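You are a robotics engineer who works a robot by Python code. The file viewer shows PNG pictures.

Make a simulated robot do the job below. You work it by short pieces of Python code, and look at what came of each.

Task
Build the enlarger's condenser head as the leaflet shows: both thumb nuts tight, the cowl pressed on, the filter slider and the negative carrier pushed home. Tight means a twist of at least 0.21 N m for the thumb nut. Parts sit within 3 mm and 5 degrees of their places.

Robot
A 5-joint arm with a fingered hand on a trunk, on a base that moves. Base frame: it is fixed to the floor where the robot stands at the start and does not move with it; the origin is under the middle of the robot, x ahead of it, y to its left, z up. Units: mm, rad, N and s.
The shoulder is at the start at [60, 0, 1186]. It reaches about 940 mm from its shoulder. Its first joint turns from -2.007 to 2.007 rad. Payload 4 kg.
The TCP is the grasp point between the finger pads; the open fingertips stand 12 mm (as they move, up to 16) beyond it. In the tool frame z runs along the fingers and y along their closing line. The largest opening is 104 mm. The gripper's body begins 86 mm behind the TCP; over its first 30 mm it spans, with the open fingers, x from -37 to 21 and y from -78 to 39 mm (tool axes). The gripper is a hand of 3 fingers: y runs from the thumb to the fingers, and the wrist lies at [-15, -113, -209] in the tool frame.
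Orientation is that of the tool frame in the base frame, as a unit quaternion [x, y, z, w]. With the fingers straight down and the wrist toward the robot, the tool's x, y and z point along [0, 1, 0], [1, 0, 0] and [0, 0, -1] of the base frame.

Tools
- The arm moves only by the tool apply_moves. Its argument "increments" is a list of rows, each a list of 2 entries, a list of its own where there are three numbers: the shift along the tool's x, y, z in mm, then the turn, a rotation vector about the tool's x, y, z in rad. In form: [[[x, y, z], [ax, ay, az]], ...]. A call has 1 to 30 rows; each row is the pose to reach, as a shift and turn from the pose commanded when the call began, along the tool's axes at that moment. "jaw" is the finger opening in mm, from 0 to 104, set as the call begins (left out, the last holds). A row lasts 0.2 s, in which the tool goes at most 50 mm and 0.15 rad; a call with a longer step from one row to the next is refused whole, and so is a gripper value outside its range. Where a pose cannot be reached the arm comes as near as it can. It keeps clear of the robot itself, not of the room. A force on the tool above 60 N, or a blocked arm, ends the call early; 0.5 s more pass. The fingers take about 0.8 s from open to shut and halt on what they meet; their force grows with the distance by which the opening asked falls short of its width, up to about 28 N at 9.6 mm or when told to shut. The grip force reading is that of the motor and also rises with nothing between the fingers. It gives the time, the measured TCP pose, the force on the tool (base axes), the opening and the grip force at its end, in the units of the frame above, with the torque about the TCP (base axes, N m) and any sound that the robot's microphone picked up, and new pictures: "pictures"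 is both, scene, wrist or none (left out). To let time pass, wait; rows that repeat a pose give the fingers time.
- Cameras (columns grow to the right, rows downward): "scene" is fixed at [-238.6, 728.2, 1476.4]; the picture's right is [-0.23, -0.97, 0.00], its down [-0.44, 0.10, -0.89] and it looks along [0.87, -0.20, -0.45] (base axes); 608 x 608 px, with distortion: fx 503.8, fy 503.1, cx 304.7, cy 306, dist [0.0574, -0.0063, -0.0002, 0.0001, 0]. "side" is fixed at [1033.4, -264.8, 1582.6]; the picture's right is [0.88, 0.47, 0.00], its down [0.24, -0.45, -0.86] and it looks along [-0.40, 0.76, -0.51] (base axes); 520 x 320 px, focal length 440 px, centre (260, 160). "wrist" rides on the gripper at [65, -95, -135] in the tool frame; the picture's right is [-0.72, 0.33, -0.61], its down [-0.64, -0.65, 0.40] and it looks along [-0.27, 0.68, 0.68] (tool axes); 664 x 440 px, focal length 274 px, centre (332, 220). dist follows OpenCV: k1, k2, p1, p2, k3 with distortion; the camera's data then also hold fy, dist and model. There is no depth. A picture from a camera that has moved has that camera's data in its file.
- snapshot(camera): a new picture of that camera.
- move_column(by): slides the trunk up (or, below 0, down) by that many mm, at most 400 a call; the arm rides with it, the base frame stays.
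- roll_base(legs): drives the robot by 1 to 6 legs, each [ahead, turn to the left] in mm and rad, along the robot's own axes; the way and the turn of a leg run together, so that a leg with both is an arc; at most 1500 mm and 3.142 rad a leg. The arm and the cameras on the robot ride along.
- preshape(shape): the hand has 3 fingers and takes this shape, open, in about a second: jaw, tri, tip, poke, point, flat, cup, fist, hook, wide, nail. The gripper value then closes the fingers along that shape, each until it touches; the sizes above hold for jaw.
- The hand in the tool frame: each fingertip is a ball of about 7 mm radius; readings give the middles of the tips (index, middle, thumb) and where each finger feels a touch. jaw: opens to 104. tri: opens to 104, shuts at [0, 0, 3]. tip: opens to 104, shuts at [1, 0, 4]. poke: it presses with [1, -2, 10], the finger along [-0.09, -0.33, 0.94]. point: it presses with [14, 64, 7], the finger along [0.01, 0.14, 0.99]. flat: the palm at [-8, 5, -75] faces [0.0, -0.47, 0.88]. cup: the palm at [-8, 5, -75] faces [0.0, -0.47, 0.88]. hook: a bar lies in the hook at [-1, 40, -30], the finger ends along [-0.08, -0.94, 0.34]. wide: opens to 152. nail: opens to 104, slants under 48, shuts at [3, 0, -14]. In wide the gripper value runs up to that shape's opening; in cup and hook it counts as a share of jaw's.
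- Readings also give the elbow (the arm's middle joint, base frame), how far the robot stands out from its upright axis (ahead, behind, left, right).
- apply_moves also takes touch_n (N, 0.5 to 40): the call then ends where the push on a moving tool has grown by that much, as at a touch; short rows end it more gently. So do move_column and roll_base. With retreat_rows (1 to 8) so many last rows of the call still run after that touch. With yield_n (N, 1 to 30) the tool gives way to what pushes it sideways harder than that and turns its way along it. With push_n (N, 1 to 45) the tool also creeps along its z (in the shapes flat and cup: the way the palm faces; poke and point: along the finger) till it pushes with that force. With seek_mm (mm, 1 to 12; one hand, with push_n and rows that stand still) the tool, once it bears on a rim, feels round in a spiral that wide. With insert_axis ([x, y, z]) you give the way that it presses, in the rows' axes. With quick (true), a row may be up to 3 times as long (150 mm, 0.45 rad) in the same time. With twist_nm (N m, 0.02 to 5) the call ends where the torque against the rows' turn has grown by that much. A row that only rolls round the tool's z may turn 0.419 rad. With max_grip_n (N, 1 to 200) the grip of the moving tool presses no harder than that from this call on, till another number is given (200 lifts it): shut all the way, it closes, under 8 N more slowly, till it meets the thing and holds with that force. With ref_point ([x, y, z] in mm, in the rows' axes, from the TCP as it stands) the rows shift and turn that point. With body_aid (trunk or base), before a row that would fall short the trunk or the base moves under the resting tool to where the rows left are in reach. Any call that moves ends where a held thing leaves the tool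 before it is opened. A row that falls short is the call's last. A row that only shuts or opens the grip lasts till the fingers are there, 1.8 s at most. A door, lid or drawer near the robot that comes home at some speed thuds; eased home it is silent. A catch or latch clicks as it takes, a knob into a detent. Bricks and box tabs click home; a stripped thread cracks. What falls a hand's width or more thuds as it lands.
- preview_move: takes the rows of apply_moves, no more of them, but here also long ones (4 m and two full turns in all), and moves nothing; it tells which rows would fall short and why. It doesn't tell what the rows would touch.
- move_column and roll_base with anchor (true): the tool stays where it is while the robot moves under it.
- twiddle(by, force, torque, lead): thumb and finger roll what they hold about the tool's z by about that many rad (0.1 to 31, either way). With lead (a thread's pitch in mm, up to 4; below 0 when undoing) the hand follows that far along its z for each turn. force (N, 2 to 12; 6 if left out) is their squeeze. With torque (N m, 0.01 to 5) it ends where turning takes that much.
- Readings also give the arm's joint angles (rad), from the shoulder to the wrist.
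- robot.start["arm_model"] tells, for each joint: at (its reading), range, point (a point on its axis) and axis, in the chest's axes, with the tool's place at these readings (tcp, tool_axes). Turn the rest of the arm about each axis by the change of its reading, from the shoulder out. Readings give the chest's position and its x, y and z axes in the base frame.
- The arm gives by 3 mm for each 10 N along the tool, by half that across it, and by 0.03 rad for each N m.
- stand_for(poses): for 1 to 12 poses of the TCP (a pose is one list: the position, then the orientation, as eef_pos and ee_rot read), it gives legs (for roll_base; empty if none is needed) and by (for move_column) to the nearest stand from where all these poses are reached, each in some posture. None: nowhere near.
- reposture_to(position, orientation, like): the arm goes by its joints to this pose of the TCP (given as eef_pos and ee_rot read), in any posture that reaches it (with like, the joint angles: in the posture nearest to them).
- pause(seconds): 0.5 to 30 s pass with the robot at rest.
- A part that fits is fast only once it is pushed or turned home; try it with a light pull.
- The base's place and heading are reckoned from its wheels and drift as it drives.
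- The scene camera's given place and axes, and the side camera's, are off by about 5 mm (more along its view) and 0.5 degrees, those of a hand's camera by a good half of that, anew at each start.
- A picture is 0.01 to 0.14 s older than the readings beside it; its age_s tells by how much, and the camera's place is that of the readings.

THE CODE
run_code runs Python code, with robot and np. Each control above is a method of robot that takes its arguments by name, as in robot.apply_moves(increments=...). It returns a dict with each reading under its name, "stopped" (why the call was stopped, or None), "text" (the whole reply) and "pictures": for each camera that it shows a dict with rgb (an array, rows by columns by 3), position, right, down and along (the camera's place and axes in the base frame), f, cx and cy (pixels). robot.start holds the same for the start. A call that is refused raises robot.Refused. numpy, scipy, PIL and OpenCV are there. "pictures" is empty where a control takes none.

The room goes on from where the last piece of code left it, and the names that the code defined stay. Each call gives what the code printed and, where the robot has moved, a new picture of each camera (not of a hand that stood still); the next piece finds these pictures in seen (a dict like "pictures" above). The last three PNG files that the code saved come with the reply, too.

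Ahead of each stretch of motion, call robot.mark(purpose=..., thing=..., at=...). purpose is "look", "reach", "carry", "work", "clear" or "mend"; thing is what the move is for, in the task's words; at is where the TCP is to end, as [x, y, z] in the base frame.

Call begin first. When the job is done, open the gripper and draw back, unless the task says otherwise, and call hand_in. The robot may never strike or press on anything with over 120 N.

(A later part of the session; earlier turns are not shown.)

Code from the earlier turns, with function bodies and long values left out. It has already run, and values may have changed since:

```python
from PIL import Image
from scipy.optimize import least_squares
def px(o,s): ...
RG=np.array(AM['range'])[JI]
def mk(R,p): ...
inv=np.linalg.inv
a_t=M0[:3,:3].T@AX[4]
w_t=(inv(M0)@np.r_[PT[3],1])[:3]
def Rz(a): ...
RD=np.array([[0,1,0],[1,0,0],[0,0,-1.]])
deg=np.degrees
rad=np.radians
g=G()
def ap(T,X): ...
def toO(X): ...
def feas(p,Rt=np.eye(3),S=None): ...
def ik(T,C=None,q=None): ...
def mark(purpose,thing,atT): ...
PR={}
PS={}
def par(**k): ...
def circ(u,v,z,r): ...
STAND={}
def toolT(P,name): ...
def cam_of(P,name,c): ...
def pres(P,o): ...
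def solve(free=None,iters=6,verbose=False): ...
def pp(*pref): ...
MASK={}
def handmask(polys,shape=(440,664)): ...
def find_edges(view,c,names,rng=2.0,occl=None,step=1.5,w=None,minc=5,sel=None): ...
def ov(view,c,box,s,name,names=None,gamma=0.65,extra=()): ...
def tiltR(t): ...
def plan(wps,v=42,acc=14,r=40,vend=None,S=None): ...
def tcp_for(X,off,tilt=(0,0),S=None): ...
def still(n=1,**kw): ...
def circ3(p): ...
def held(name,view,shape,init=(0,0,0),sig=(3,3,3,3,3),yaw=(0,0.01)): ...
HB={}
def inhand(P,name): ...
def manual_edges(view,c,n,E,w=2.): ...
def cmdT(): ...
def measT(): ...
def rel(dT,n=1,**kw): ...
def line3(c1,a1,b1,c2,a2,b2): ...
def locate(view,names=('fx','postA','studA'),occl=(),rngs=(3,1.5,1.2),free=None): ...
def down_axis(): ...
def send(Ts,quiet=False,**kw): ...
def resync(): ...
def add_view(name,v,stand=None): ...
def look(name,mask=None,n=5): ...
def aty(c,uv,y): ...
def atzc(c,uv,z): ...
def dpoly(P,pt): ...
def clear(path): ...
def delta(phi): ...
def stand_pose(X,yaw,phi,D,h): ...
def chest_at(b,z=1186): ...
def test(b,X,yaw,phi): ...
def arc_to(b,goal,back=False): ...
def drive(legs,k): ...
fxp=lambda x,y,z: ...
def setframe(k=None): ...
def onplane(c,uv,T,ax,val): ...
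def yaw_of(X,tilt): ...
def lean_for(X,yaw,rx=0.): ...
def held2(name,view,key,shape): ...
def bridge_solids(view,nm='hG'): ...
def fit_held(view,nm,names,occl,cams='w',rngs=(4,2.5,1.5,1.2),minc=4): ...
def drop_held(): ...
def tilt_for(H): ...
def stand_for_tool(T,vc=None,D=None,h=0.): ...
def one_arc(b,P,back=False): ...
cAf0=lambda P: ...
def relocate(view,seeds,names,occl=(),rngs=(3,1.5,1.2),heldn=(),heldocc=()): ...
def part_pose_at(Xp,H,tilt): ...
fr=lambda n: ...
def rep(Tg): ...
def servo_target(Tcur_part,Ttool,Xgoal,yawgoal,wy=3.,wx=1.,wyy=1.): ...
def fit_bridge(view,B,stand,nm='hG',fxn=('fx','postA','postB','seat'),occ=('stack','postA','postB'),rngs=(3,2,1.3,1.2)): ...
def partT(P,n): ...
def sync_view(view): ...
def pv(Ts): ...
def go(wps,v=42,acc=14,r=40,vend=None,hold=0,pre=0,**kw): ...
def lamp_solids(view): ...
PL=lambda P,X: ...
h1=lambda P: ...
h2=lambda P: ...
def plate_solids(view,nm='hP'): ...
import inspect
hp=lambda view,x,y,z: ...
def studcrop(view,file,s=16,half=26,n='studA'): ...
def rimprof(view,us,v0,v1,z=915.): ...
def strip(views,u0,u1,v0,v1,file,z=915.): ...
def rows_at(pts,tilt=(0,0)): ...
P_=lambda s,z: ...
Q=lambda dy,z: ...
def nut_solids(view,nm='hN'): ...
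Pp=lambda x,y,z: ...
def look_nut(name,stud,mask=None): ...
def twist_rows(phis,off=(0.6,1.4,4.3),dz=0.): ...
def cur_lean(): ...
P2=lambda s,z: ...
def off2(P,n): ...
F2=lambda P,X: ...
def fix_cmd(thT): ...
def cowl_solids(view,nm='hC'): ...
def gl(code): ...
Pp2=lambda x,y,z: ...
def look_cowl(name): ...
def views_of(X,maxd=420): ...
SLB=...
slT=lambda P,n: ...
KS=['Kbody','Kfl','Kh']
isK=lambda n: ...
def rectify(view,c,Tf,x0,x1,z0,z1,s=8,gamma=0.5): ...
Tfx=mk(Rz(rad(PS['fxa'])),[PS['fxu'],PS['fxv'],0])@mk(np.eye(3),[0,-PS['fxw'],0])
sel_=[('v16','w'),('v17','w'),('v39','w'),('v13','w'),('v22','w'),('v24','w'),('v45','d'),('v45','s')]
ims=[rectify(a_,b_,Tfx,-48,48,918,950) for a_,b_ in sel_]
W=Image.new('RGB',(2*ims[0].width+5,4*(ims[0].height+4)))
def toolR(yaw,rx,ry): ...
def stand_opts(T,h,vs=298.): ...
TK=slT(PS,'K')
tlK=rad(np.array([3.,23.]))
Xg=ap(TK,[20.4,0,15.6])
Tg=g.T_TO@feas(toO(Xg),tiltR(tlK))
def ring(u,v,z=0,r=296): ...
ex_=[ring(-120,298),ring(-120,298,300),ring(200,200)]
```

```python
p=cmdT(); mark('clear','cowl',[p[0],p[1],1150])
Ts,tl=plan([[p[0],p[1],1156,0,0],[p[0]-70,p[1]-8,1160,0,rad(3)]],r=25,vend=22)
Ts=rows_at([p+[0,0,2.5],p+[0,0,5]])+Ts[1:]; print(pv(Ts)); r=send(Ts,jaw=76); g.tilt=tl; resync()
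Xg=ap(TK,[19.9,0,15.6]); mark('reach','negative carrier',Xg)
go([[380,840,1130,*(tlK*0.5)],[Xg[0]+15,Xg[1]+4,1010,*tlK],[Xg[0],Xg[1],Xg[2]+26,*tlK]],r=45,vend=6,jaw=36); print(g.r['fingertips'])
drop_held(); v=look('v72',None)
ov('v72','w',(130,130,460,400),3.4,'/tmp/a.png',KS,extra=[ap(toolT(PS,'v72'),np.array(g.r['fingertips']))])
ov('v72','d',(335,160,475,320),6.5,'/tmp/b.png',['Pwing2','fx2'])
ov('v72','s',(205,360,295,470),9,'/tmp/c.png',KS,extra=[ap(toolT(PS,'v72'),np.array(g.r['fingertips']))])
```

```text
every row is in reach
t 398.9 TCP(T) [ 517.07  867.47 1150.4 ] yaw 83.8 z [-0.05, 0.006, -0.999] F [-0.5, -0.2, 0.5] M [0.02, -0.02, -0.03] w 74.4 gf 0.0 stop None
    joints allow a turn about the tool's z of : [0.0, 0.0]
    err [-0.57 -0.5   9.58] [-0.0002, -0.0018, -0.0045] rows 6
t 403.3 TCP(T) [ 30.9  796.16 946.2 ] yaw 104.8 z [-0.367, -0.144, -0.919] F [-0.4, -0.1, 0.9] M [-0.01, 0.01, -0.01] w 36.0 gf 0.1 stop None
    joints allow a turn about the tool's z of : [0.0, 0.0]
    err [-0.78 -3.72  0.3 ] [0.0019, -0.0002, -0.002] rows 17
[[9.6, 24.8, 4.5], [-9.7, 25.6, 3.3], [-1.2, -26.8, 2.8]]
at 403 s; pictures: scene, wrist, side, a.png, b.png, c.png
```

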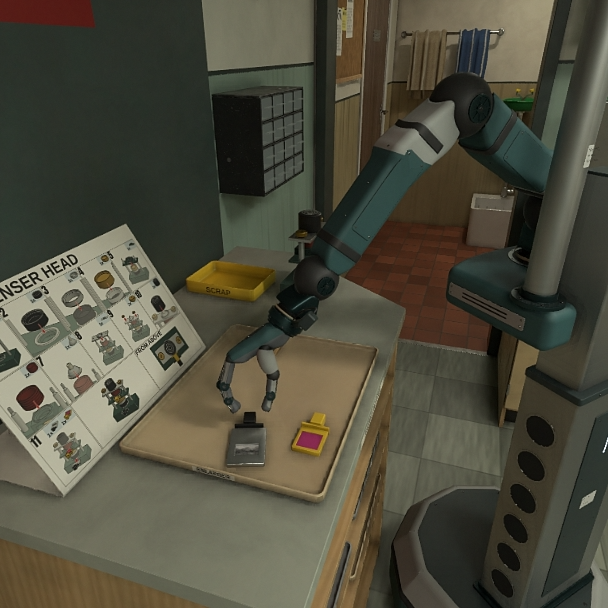

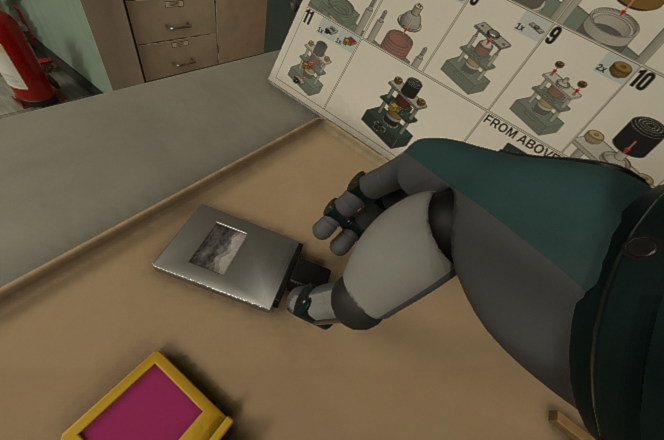

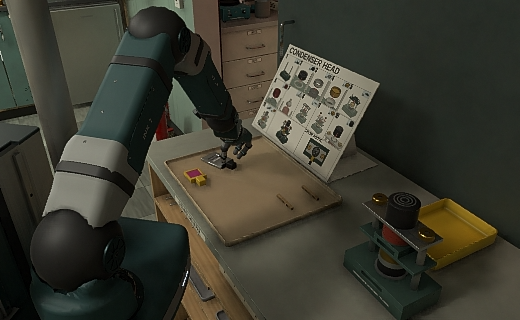

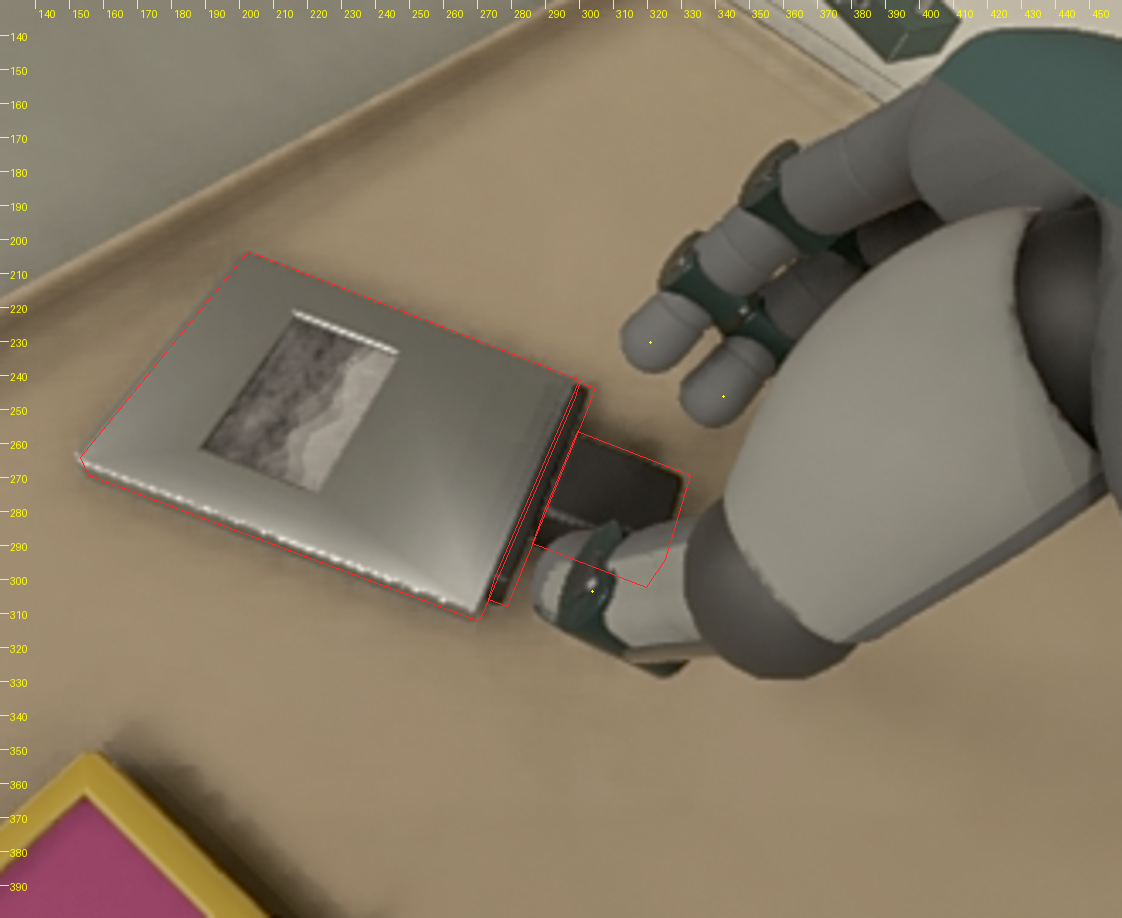

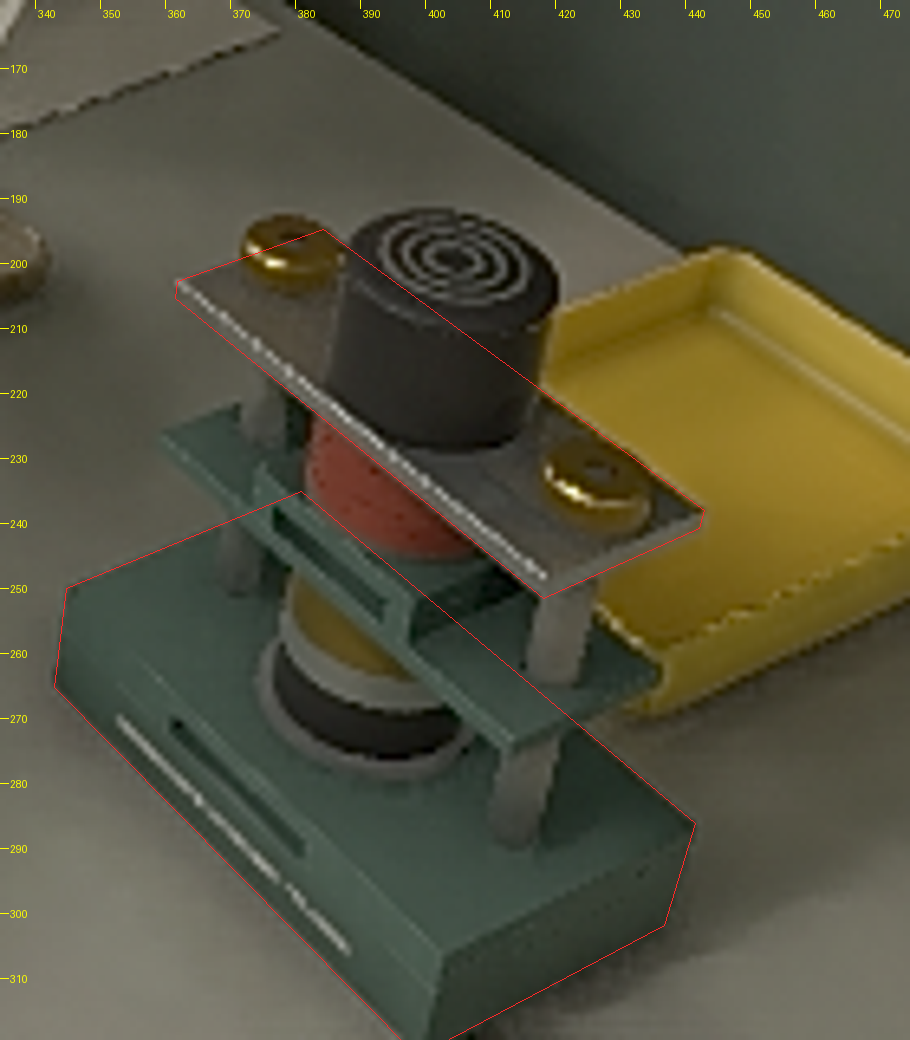

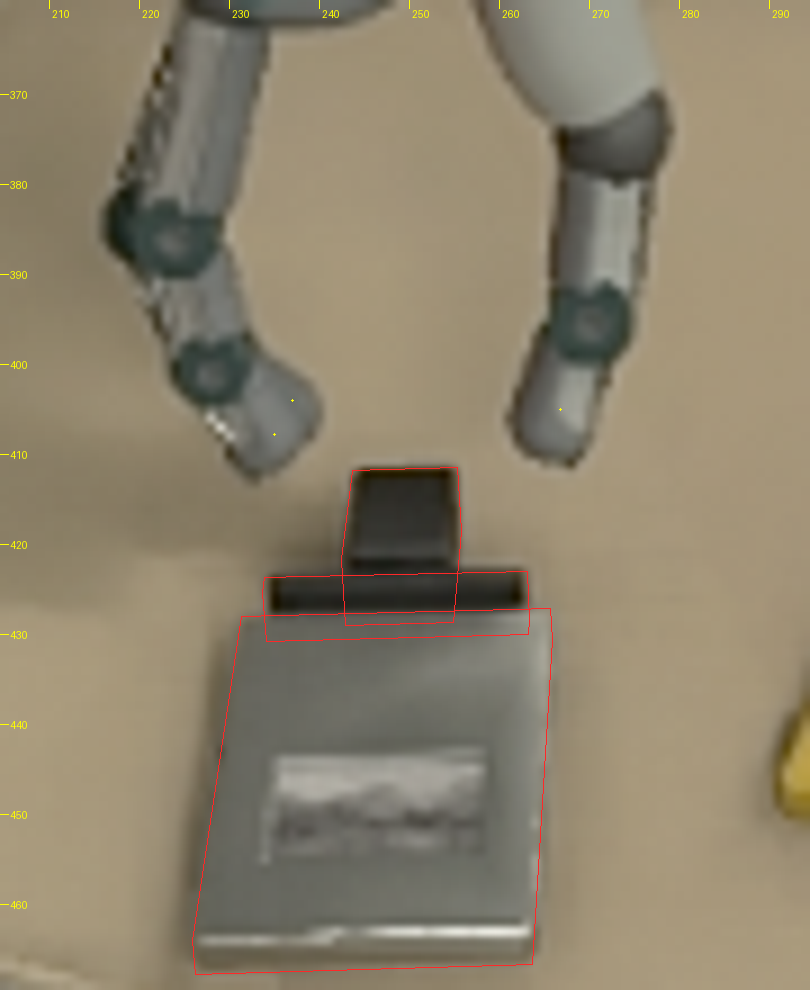

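```python
HR36=handmask([[[283,300],[289,286],[308,280],[330,280],[340,260],[326,256],[308,238],[310,218],[325,195],[355,168],[405,135],[500,140],[664,180],[664,440],[590,440],[490,345],[455,285],[385,322],[360,333],[320,332],[288,316]]])
MASK['v72','w']=HR36
locate('v72',names=KS+['Ybody','fiwin'],rngs=(2.5,1.5,1.2)); Tt=toolT(PS,'v72'); print(Tt[:3,3]); sync_view('v72')
tips=np.array(g.r['fingertips'])
F0=g.T_TO@feas(toO(cmdT()),tiltR(g.tilt))
for Xl in ([19.9,0.5,15.6],[19.5,0.5,15.3]):
    Xg=ap(TK,Xl); F1=g.T_TO@feas(toO(Xg),tiltR(tlK)); Tg=mk(F1[:3,:3]@F0[:3,:3].T@Tt[:3,:3],Xg)
    print(np.round(ap(inv(TK)@Tg,tips),1).tolist())
    tc=tips.copy(); tc[:2,1]=16.5; tc[2,1]=-19; TK2=mk(Rz(rad(13.4)),Xg-Rz(rad(13.4))@np.array(Xl)); print('  shut, aligned',np.round(ap(inv(TK2)@Tg,tc),1).tolist())
```

```text
v72 {'Kbody': 124, 'Kfl': 62, 'Kh': 44, 'Ybody': 163, 'fiwin': 132} [np.float64(0.79), np.float64(0.11), np.float64(-0.11), np.float64(-0.1), np.float64(-0.19), np.float64(-0.08)]
[ 31.16 796.1  946.09]
[[11.8, 26.2, 14.0], [30.1, 24.8, 7.6], [17.2, -26.3, 13.9]]
  shut, aligned [[9.0, 16.8, 14.4], [27.2, 16.8, 8.0], [20.3, -18.6, 13.5]]
[[11.4, 26.2, 13.7], [29.6, 24.9, 7.3], [16.8, -26.3, 13.6]]
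  shut, aligned [[8.6, 16.7, 14.1], [26.8, 16.8, 7.7], [19.9, -18.6, 13.2]]
at 403 s; pictures: none, as the robot has not moved
```

```python
Xg=ap(TK,[19.6,0.5,15.5]); p=cmdT(); d=Xg-p
r=rel([d*[0.6,0.6,0.17],d*[1,1,0.38],d*[1,1,0.58],d*[1,1,0.75],d*[1,1,0.89],d],touch_n=2.5)
r=still(1,jaw=0,max_grip_n=7); print(g.r['fingertips'])
v=look('v73',None)
ov('v73','w',(130,130,460,400),3.4,'/tmp/a.png',KS,extra=[ap(toolT(PS,'v73'),np.array(g.r['fingertips']))])
ov('v73','s',(205,360,295,470),9,'/tmp/c.png',KS)
```

```text
t 405.3 TCP(T) [ 27.82 800.16 922.1 ] yaw 104.7 z [-0.365, -0.143, -0.92] F [-0.1, 0.6, -0.3] M [0.0, 0.0, 0.01] w 36.6 gf 0.1 stop stopped in row 6: the force on the tool changed by as much as was asked; the commanded pose now lies on the row's line, as far along as the tool got
    joints allow a turn about the tool's z of : [0.0, 0.0]
    stopped in row 6 : the force on the tool changed by as much as was asked; the commanded pose now lies on the row's line, as far along as the tool got
    err [ 1.58  0.35 -1.09] [0.0019, -0.0023, -0.0015] rows 6
t 407.3 TCP(T) [ 28.26 799.38 922.8 ] yaw 104.7 z [-0.365, -0.143, -0.92] F [0.5, 0.8, 0.1] M [0.01, -0.01, 0.01] w 15.6 gf 4.5 stop None
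    mean force : [0.29, -0.02, 0.23]
    touch : [[7.6, 7.7, 5.0], [-8.5, 9.0, 4.6], [1.1, -12.3, 2.3]]
    joints allow a turn about the tool's z of : [0.0, 0.0]
    err [ 0.04 -0.9  -0.7 ] [0.0019, -0.0023, -0.0015] rows 1
[[9.5, 12.1, 4.1], [-8.7, 13.9, 3.8], [0.5, -17.9, 2.8]]
at 407 s; pictures: scene, wrist, side, a.png, c.png
```

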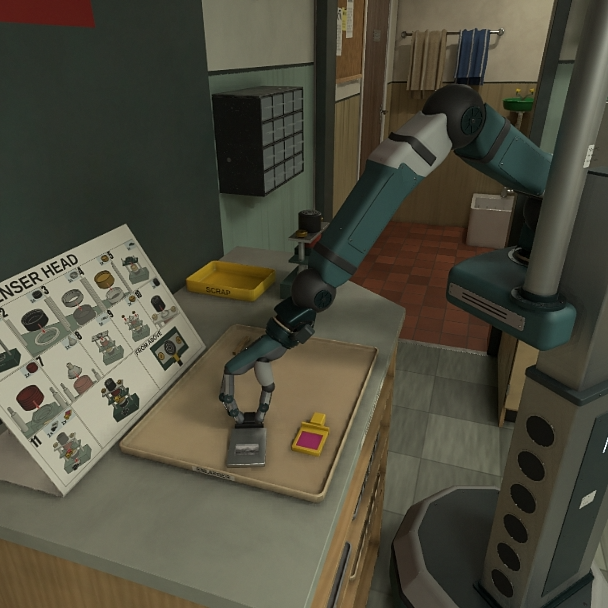

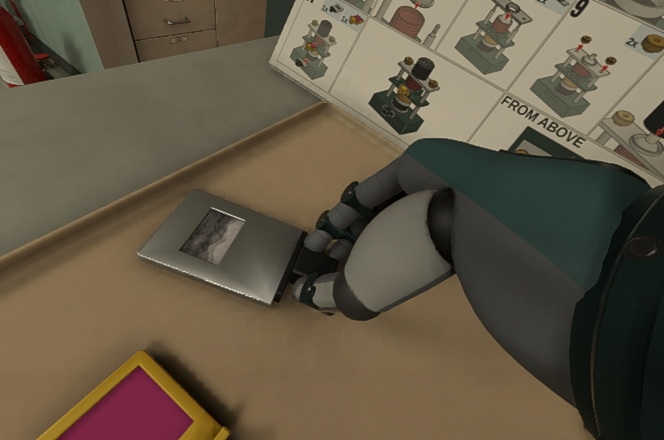

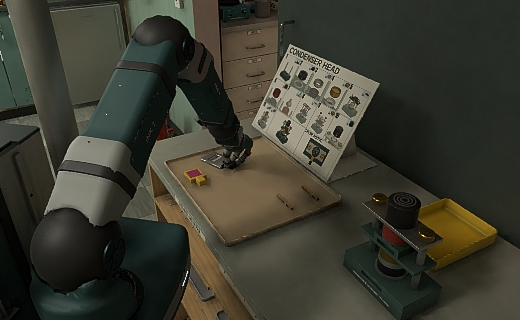

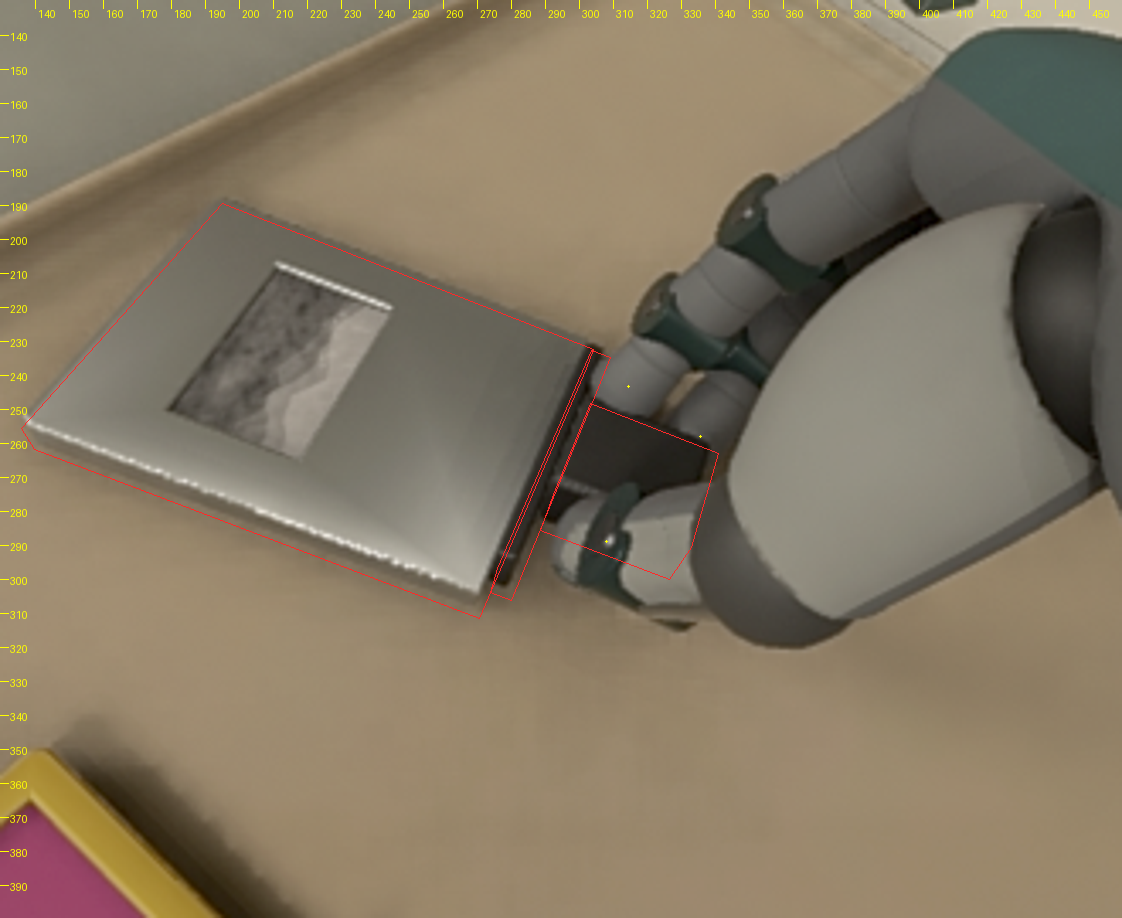

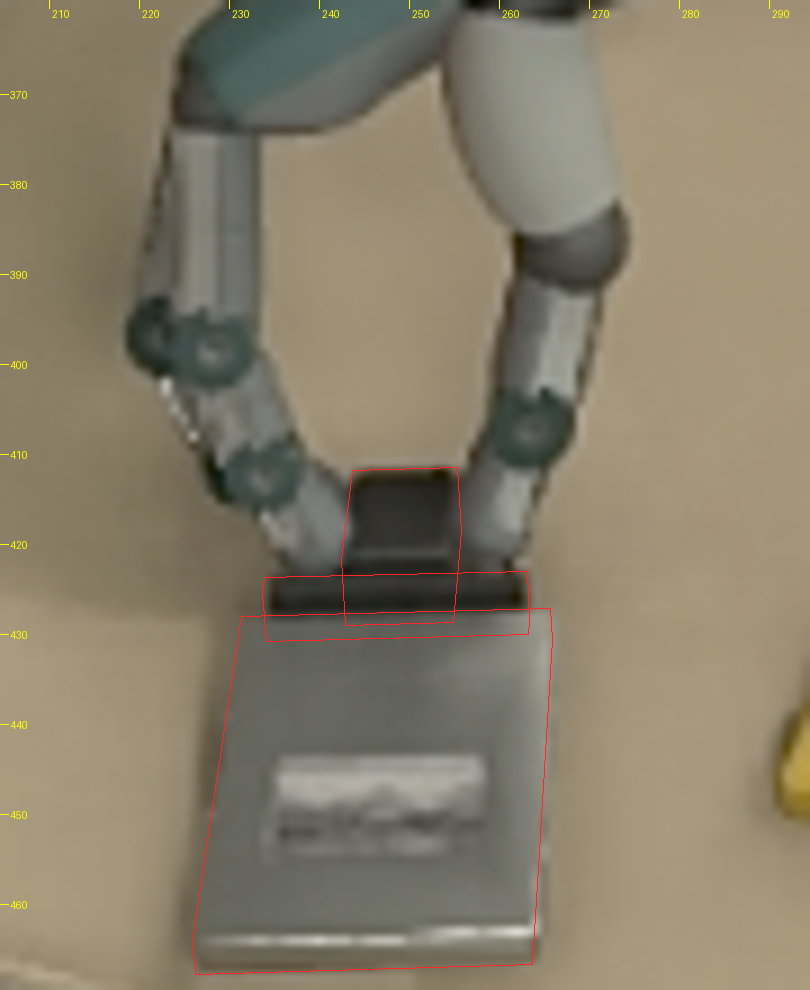

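```python
HR16=handmask([[[289,290],[294,277],[312,269],[340,266],[338,255],[322,252],[301,248],[302,234],[318,208],[350,176],[405,135],[500,140],[664,180],[664,440],[590,440],[490,345],[455,285],[385,316],[360,324],[320,318],[292,302]]])
MASK['v73','w']=HR16
locate('v73',names=['Ybody','fiwin','Yfl'],rngs=(3,2,1.2)); Tt=toolT(PS,'v73'); print(Tt[:3,3])
def slider_solids(view,n,nm): return [held2(nm,view,n+k,(lambda k:lambda P:SLB[k](P,n))(k)) for k in SLB]
def init_hold(nm,H0,sp=2.,sr=2.):
    HB[nm]=H0[:3,:3].copy(); par(**{nm+'x':(H0[0,3],sp),nm+'y':(H0[1,3],sp),nm+'z':(H0[2,3],sp),nm+'rx':(0,sr),nm+'ry':(0,sr),nm+'rz':(0,sr*1.5)})
init_hold('hK',inv(Tt)@TK); B=slider_solids('v73','K','hK'); T=fit_held('v73','hK',B,B,rngs=(3,2,1.3),minc=3)
print('yaw',deg(np.arctan2(T[1,0],T[0,0])),'TCP in part',ap(inv(T),Tt[:3,3]))
print('tips',np.round(ap(inv(T)@Tt,np.array(g.r['fingertips'])),1).tolist(),'touch',np.round(ap(inv(T)@Tt,np.array(g.r['touch'])),1).tolist())
ov('v73','w',(130,170,370,330),5,'/tmp/a.png',B)
```

```text
v73 {'Ybody': 147, 'fiwin': 81} [np.float64(0.94), np.float64(-0.89), np.float64(-0.18), np.float64(-0.04), np.float64(0.01), np.float64(-0.05)]
[ 28.39 801.9  922.34]
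hKx=11.32(0.06)  hKy=-2.10(0.16)  hKz=24.82(0.30)  hKrx=2.44(0.22)  hKry=-0.01(0.20)  hKrz=0.24(0.11)
[[0.937, -0.35, 0.015, 9.709], [0.35, 0.936, -0.04, 793.912], [0.0, 0.043, 0.999, 904.014], [0.0, 0.0, 0.0, 1.0]]
yaw 20.4995942501099 TCP in part [20.3   1.72 18.26]
tips [[11.2, 14.7, 17.0], [28.2, 14.2, 10.2], [16.9, -16.1, 17.5]] touch [[12.2, 10.1, 15.9], [27.2, 9.3, 10.0], [17.2, -10.4, 17.7]]
at 407 s; pictures: a.png
```

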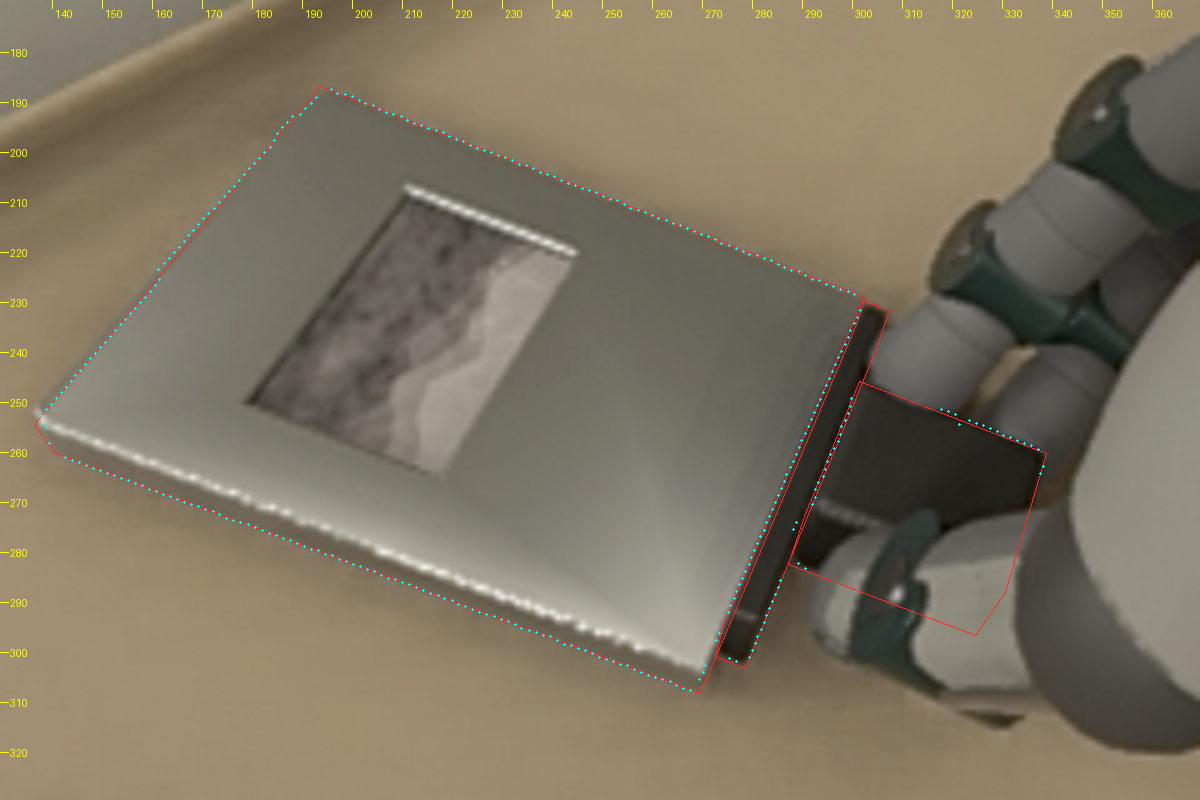

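```python
drop_held(); d=TK[:3,:3]@np.array([0.4,-1.0,-2.9])
r=rel([d*[0,0,0],d*[0.7,0.7,0.2],d*[1,1,0.65],d],jaw=28,touch_n=4); print(g.r['fingertips'])
r=still(1,jaw=0,max_grip_n=22); print(g.r['fingertips'])
v=look('v74',HR16)
locate('v74',names=['Ybody','fiwin','Yfl'],rngs=(3,2,1.2)); Tt=toolT(PS,'v74'); print(Tt[:3,3])
init_hold('hK',inv(Tt)@TK); B=slider_solids('v74','K','hK')
ov('v74','w',(130,170,370,330),5,'/tmp/a.png',B)
ov('v74','s',(205,380,295,470),9,'/tmp/c.png',KS)
```

```text
t 409.7 TCP(T) [ 27.87 799.27 922.5 ] yaw 104.8 z [-0.369, -0.139, -0.919] F [-0.8, 0.3, 3.3] M [0.06, 0.0, 0.01] w 28.3 gf 0.0 stop stopped in row 4: the force on the tool changed by as much as was asked; the commanded pose now lies on the row's line, as far along as the tool got
    touch : [None, [-13.5, 19.0, 11.8], None]
    joints allow a turn about the tool's z of : [0.0, 0.0]
    stopped in row 4 : the force on the tool changed by as much as was asked; the commanded pose now lies on the row's line, as far along as the tool got
    err [ 1.91 -0.08 -2.77] [-0.0029, 0.0005, -0.0066] rows 4
[[8.9, 21.3, 4.5], [-9.0, 20.4, 4.8], [0.2, -22.0, 2.6]]
t 410.8 TCP(T) [ 28.85 799.36 921.8 ] yaw 104.7 z [-0.366, -0.139, -0.92] F [-0.6, 0.0, 0.5] M [0.03, 0.0, 0.05] w 14.8 gf 15.6 stop None
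    mean force : [0.1, 1.28, 2.35]
    touch : [[9.4, 4.9, 4.1], [-9.3, 7.0, 4.8], [0.6, -14.8, 3.1]]
    joints allow a turn about the tool's z of : [0.0, 0.0]
    err [-1.17 -0.12  0.27] [-0.0016, -0.0017, -0.0043] rows 1
[[8.6, 9.7, 3.8], [-9.1, 12.1, 3.1], [0.2, -20.3, 3.5]]
v74 {'Ybody': 158, 'fiwin': 90, 'Yfl': 9} [np.float64(1.13), np.float64(-0.64), np.float64(0.0), np.float64(-0.03), np.float64(0.0), np.float64(-0.0)]
[ 28.99 799.64 921.14]
at 411 s; pictures: scene, wrist, side, a.png, c.png
```

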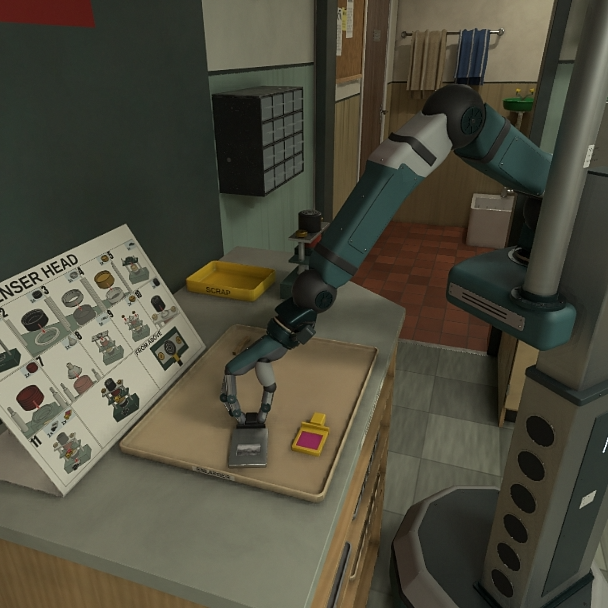

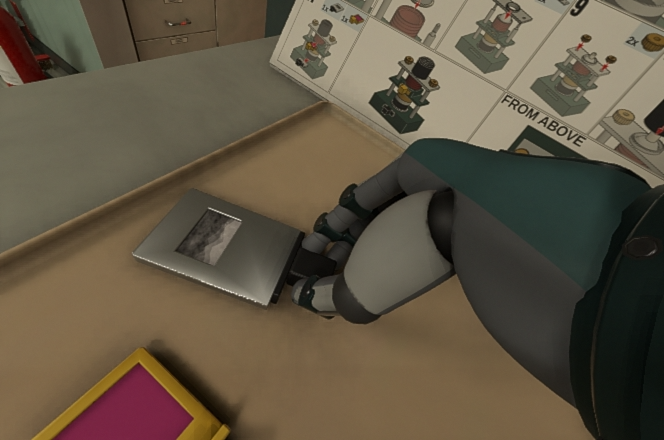

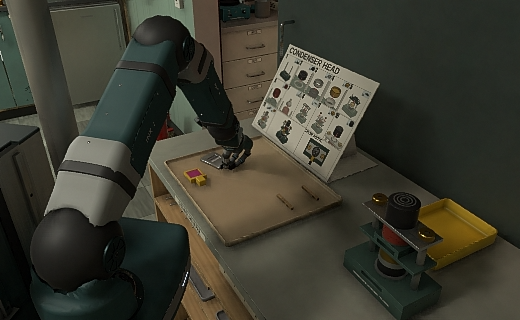

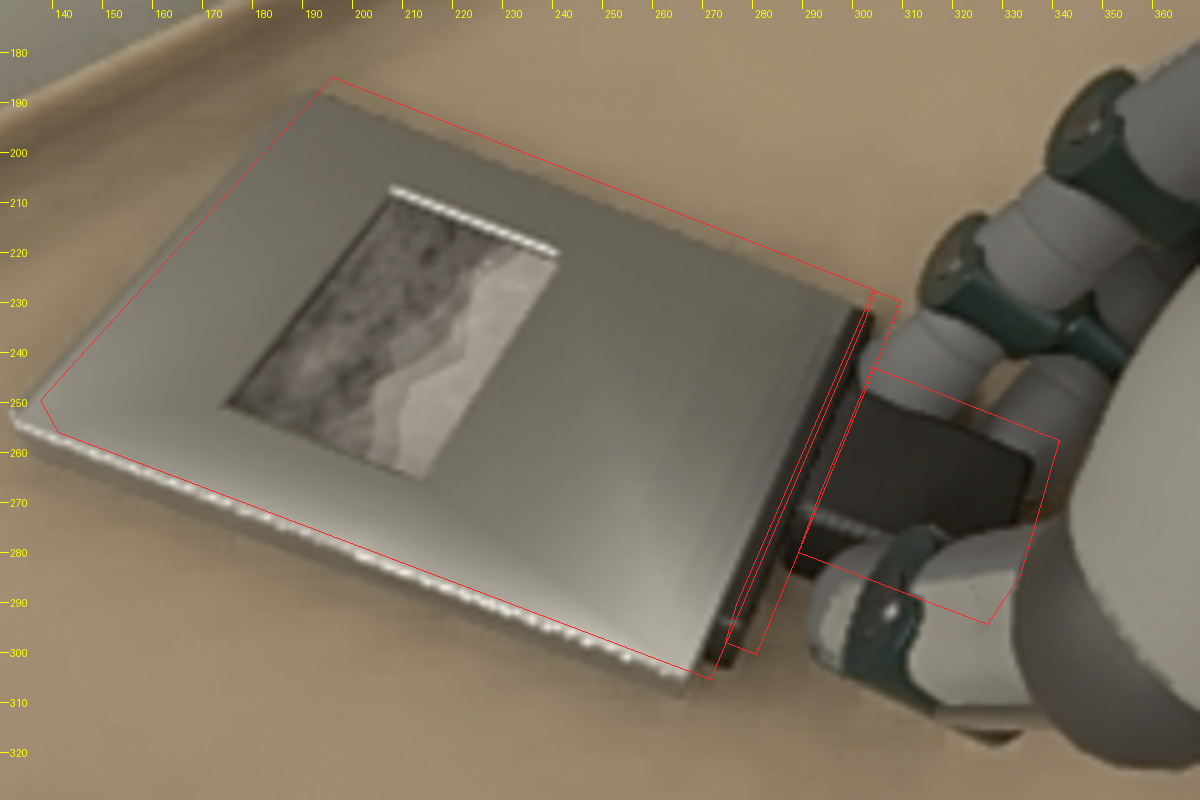

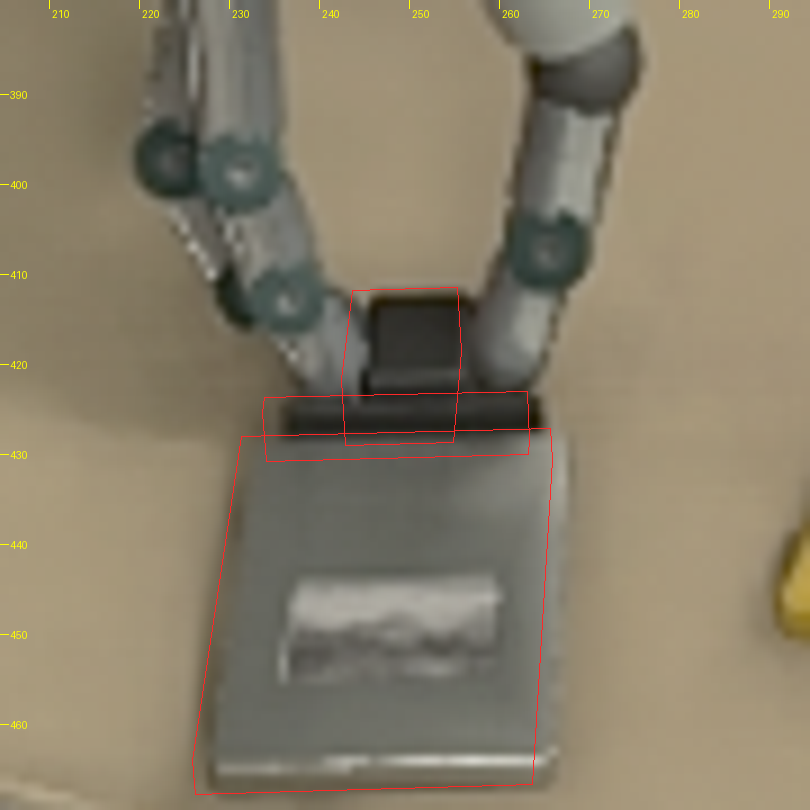

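```python
sync_view('v74'); mark('carry','negative carrier',[585,805,944])
r=rel([[0,0,z_] for z_ in (0,0.5,3,8,15,23,31,37,40)]); print(g.r['fingertips'])
drop_held(); v=look('v75',HR16); locate('v75',names=['Ybody','fiwin','Yfl'],rngs=(3,2,1.2)); Tt=toolT(PS,'v75')
H0=inhand(PS,'hK'); H0[:3,3]+=[0.6,-3,0]; init_hold('hK',H0,3,3); B=slider_solids('v75','K','hK')
ov('v75','w',(120,170,360,330),5,'/tmp/a.png',B)
ov('v75','s',(205,350,295,470),8,'/tmp/c.png',B)
ov('v75','d',(180,110,270,190),10,'/tmp/b.png',B)
```

```text
t 413.0 TCP(T) [ 29.57 800.12 962.7 ] yaw 104.7 z [-0.366, -0.139, -0.92] F [-0.2, 0.2, -0.3] M [0.0, -0.04, -0.01] w 12.2 gf 22.0 stop None
    touch : [[7.4, 5.5, 4.1], [-8.0, 7.3, 2.7], [0.8, -14.4, 2.3]]
    joints allow a turn about the tool's z of : [0.0, 0.0]
    err [-0.01  0.25 -1.72] [-0.0016, -0.0017, -0.0043] rows 9
[[7.8, 10.4, 3.5], [-7.3, 11.8, 3.6], [-0.4, -18.4, 2.7]]
v75 {'Ybody': 128, 'fiwin': 112, 'Yfl': 8} [np.float64(0.49), np.float64(-1.02), np.float64(-0.66), np.float64(0.03), np.float64(-0.12), np.float64(0.06)]
at 413 s; pictures: scene, wrist, side, a.png, c.png, b.png
```

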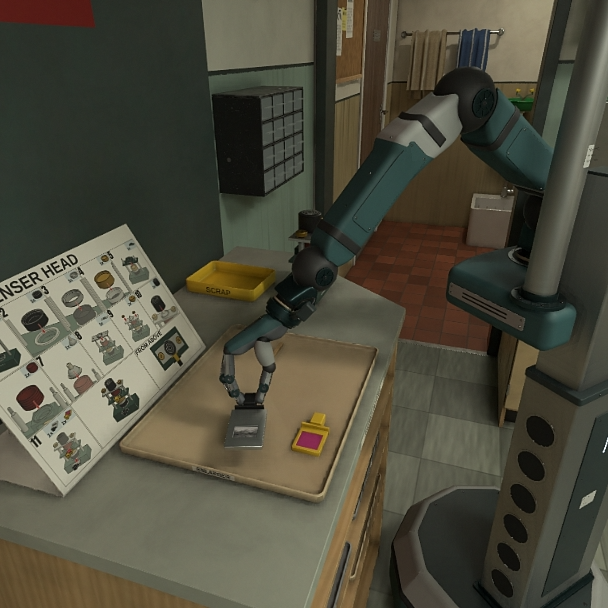

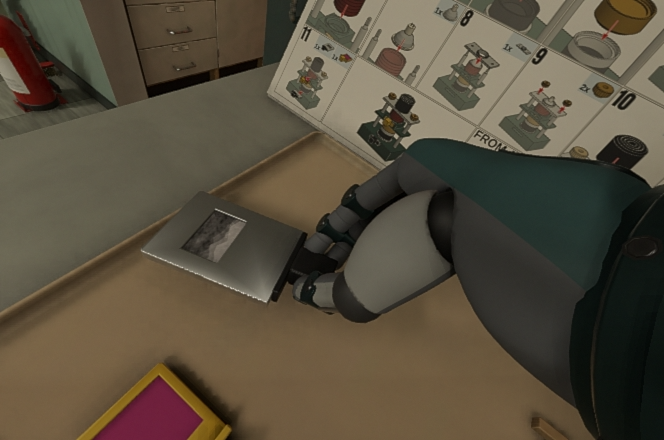

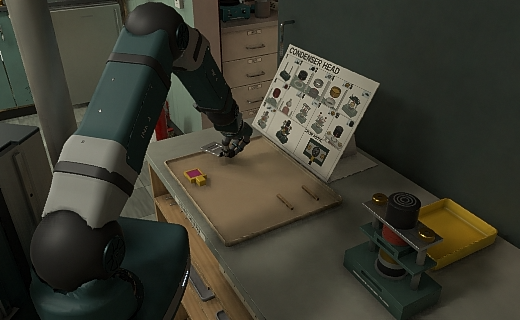

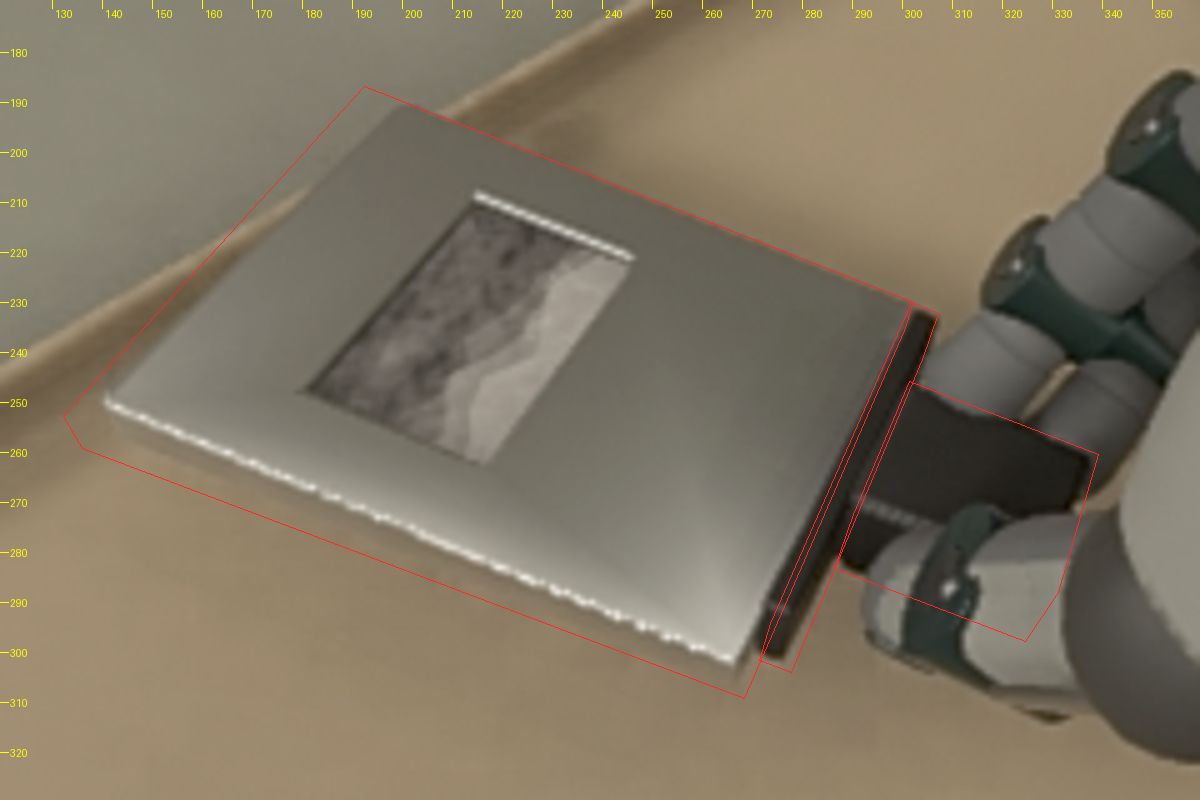

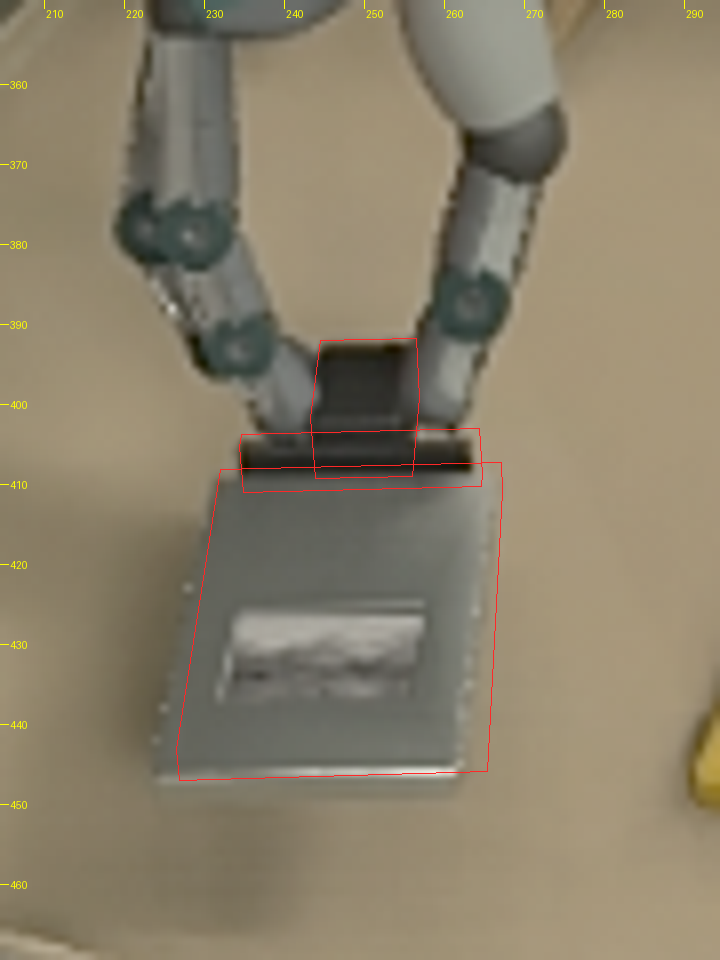

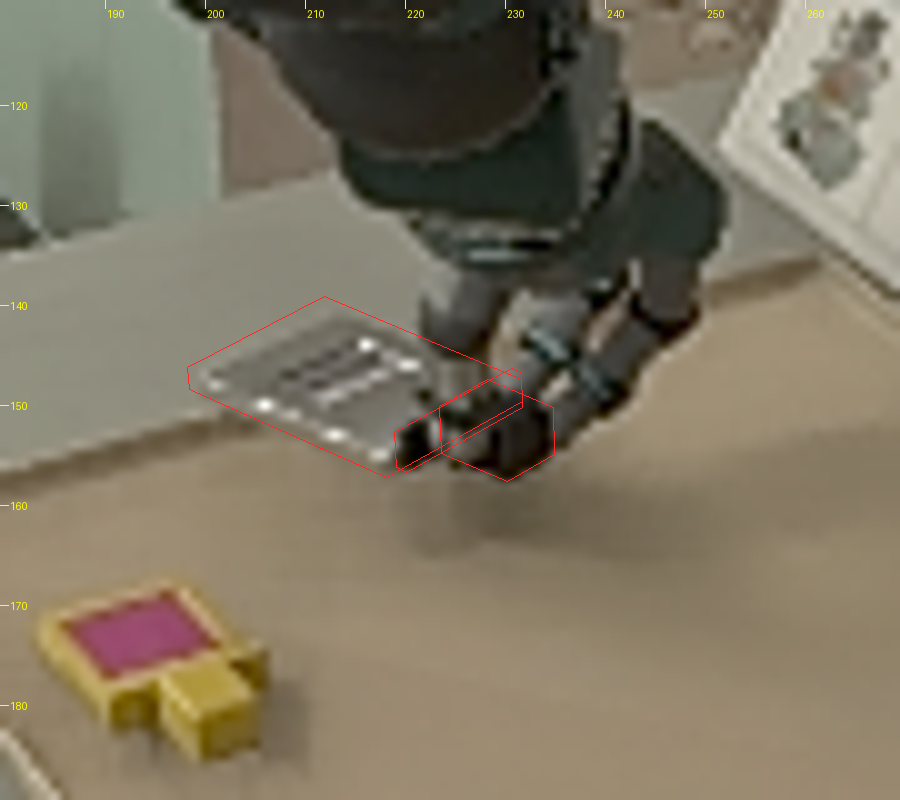

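```python
def seed_hold(view,nm,seeds):
    nn=[nm+k for k in('x','y','z','rx','ry','rz')]
    obs=[(view,s[2] if len(s)>2 else 'w',(lambda X:lambda P:ap(toolT(P,view)@inhand(P,nm),X))(s[0]),s[1],2.0) for s in seeds]; x0=np.array([PS[n] for n in nn])
    sol=least_squares(lambda x_:np.r_[np.concatenate([pres({**PS,**dict(zip(nn,x_))},o) for o in obs]),(x_-x0)/np.array([4,4,4,8,8,8])],x0)
    for n_,x_ in zip(nn,sol.x): PS[n_]=x_; PR[n_][0]=x_
    print('seed',np.round(sol.x,1),np.round(sol.fun[:-6]*2,1))
def part_rep(T):
    x_=T[:3,0]; print('origin',T[:3,3],'yaw %.2f'%deg(np.arctan2(x_[1],x_[0])),'nose-down %.2f'%deg(np.arcsin(x_[2])),'roll %.2f'%deg(np.arcsin(T[2,1])))
pw_=px((120,170),5); ps_=px((205,350),8); L,w=PS['KL'],PS['Kw']
seed_hold('v75','hK',[([-L,-w,6.8],pw_(103,398)),([-L,w,6.8],pw_(402,103)),([0,-w,6.8],pw_(738,665)),([29.9,10,16.2],pw_(1095,452)),([-L,w,6.8],ps_(155,780),'s'),([-L,-w,6.8],ps_(460,775),'s')])
for rg in(2,1.5,1.2):
    find_edges('v75','w',B,rng=rg,minc=3,occl=B)
    for c_ in 'sd': find_edges('v75',c_,B[:1],rng=1.0,minc=4,occl=B)
    solve(free=lambda n:n.startswith('hK'),iters=3)
pp('hK'); H=inhand(PS,'hK'); T=Tt@H; part_rep(T); print('TCP in part',inv(H)[:3,3])
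print('touch',np.round(ap(inv(H),np.array(g.r['touch'])),1).tolist()); print('level tilt',deg(tilt_for(H)))
ov('v75','w',(120,170,360,330),5,'/tmp/a.png',B)
ov('v75','s',(205,350,295,470),8,'/tmp/c.png',B)
```

```text
seed [11.7 -3.3 23.5 -1.5 -4.  -3.2] [-0.5  0.6  0.2 -0.  -0.1 -0.4  0.1  0.2 -0.5 -0.5 -0.4 -0.1]
hKx=11.45(0.05)  hKy=-3.05(0.11)  hKz=24.13(0.18)  hKrx=-1.00(0.18)  hKry=-3.36(0.12)  hKrz=-2.88(0.09)
origin [ 11.01 789.76 945.14] yaw 17.47 nose-down 3.48 roll -0.83
TCP in part [21.12  2.66 16.42]
touch [[12.9, 8.5, 15.9], [27.4, 9.5, 10.2], [18.8, -11.7, 15.2]]
level tilt [ 2.07 26.38]
at 413 s; pictures: a.png, c.png
```

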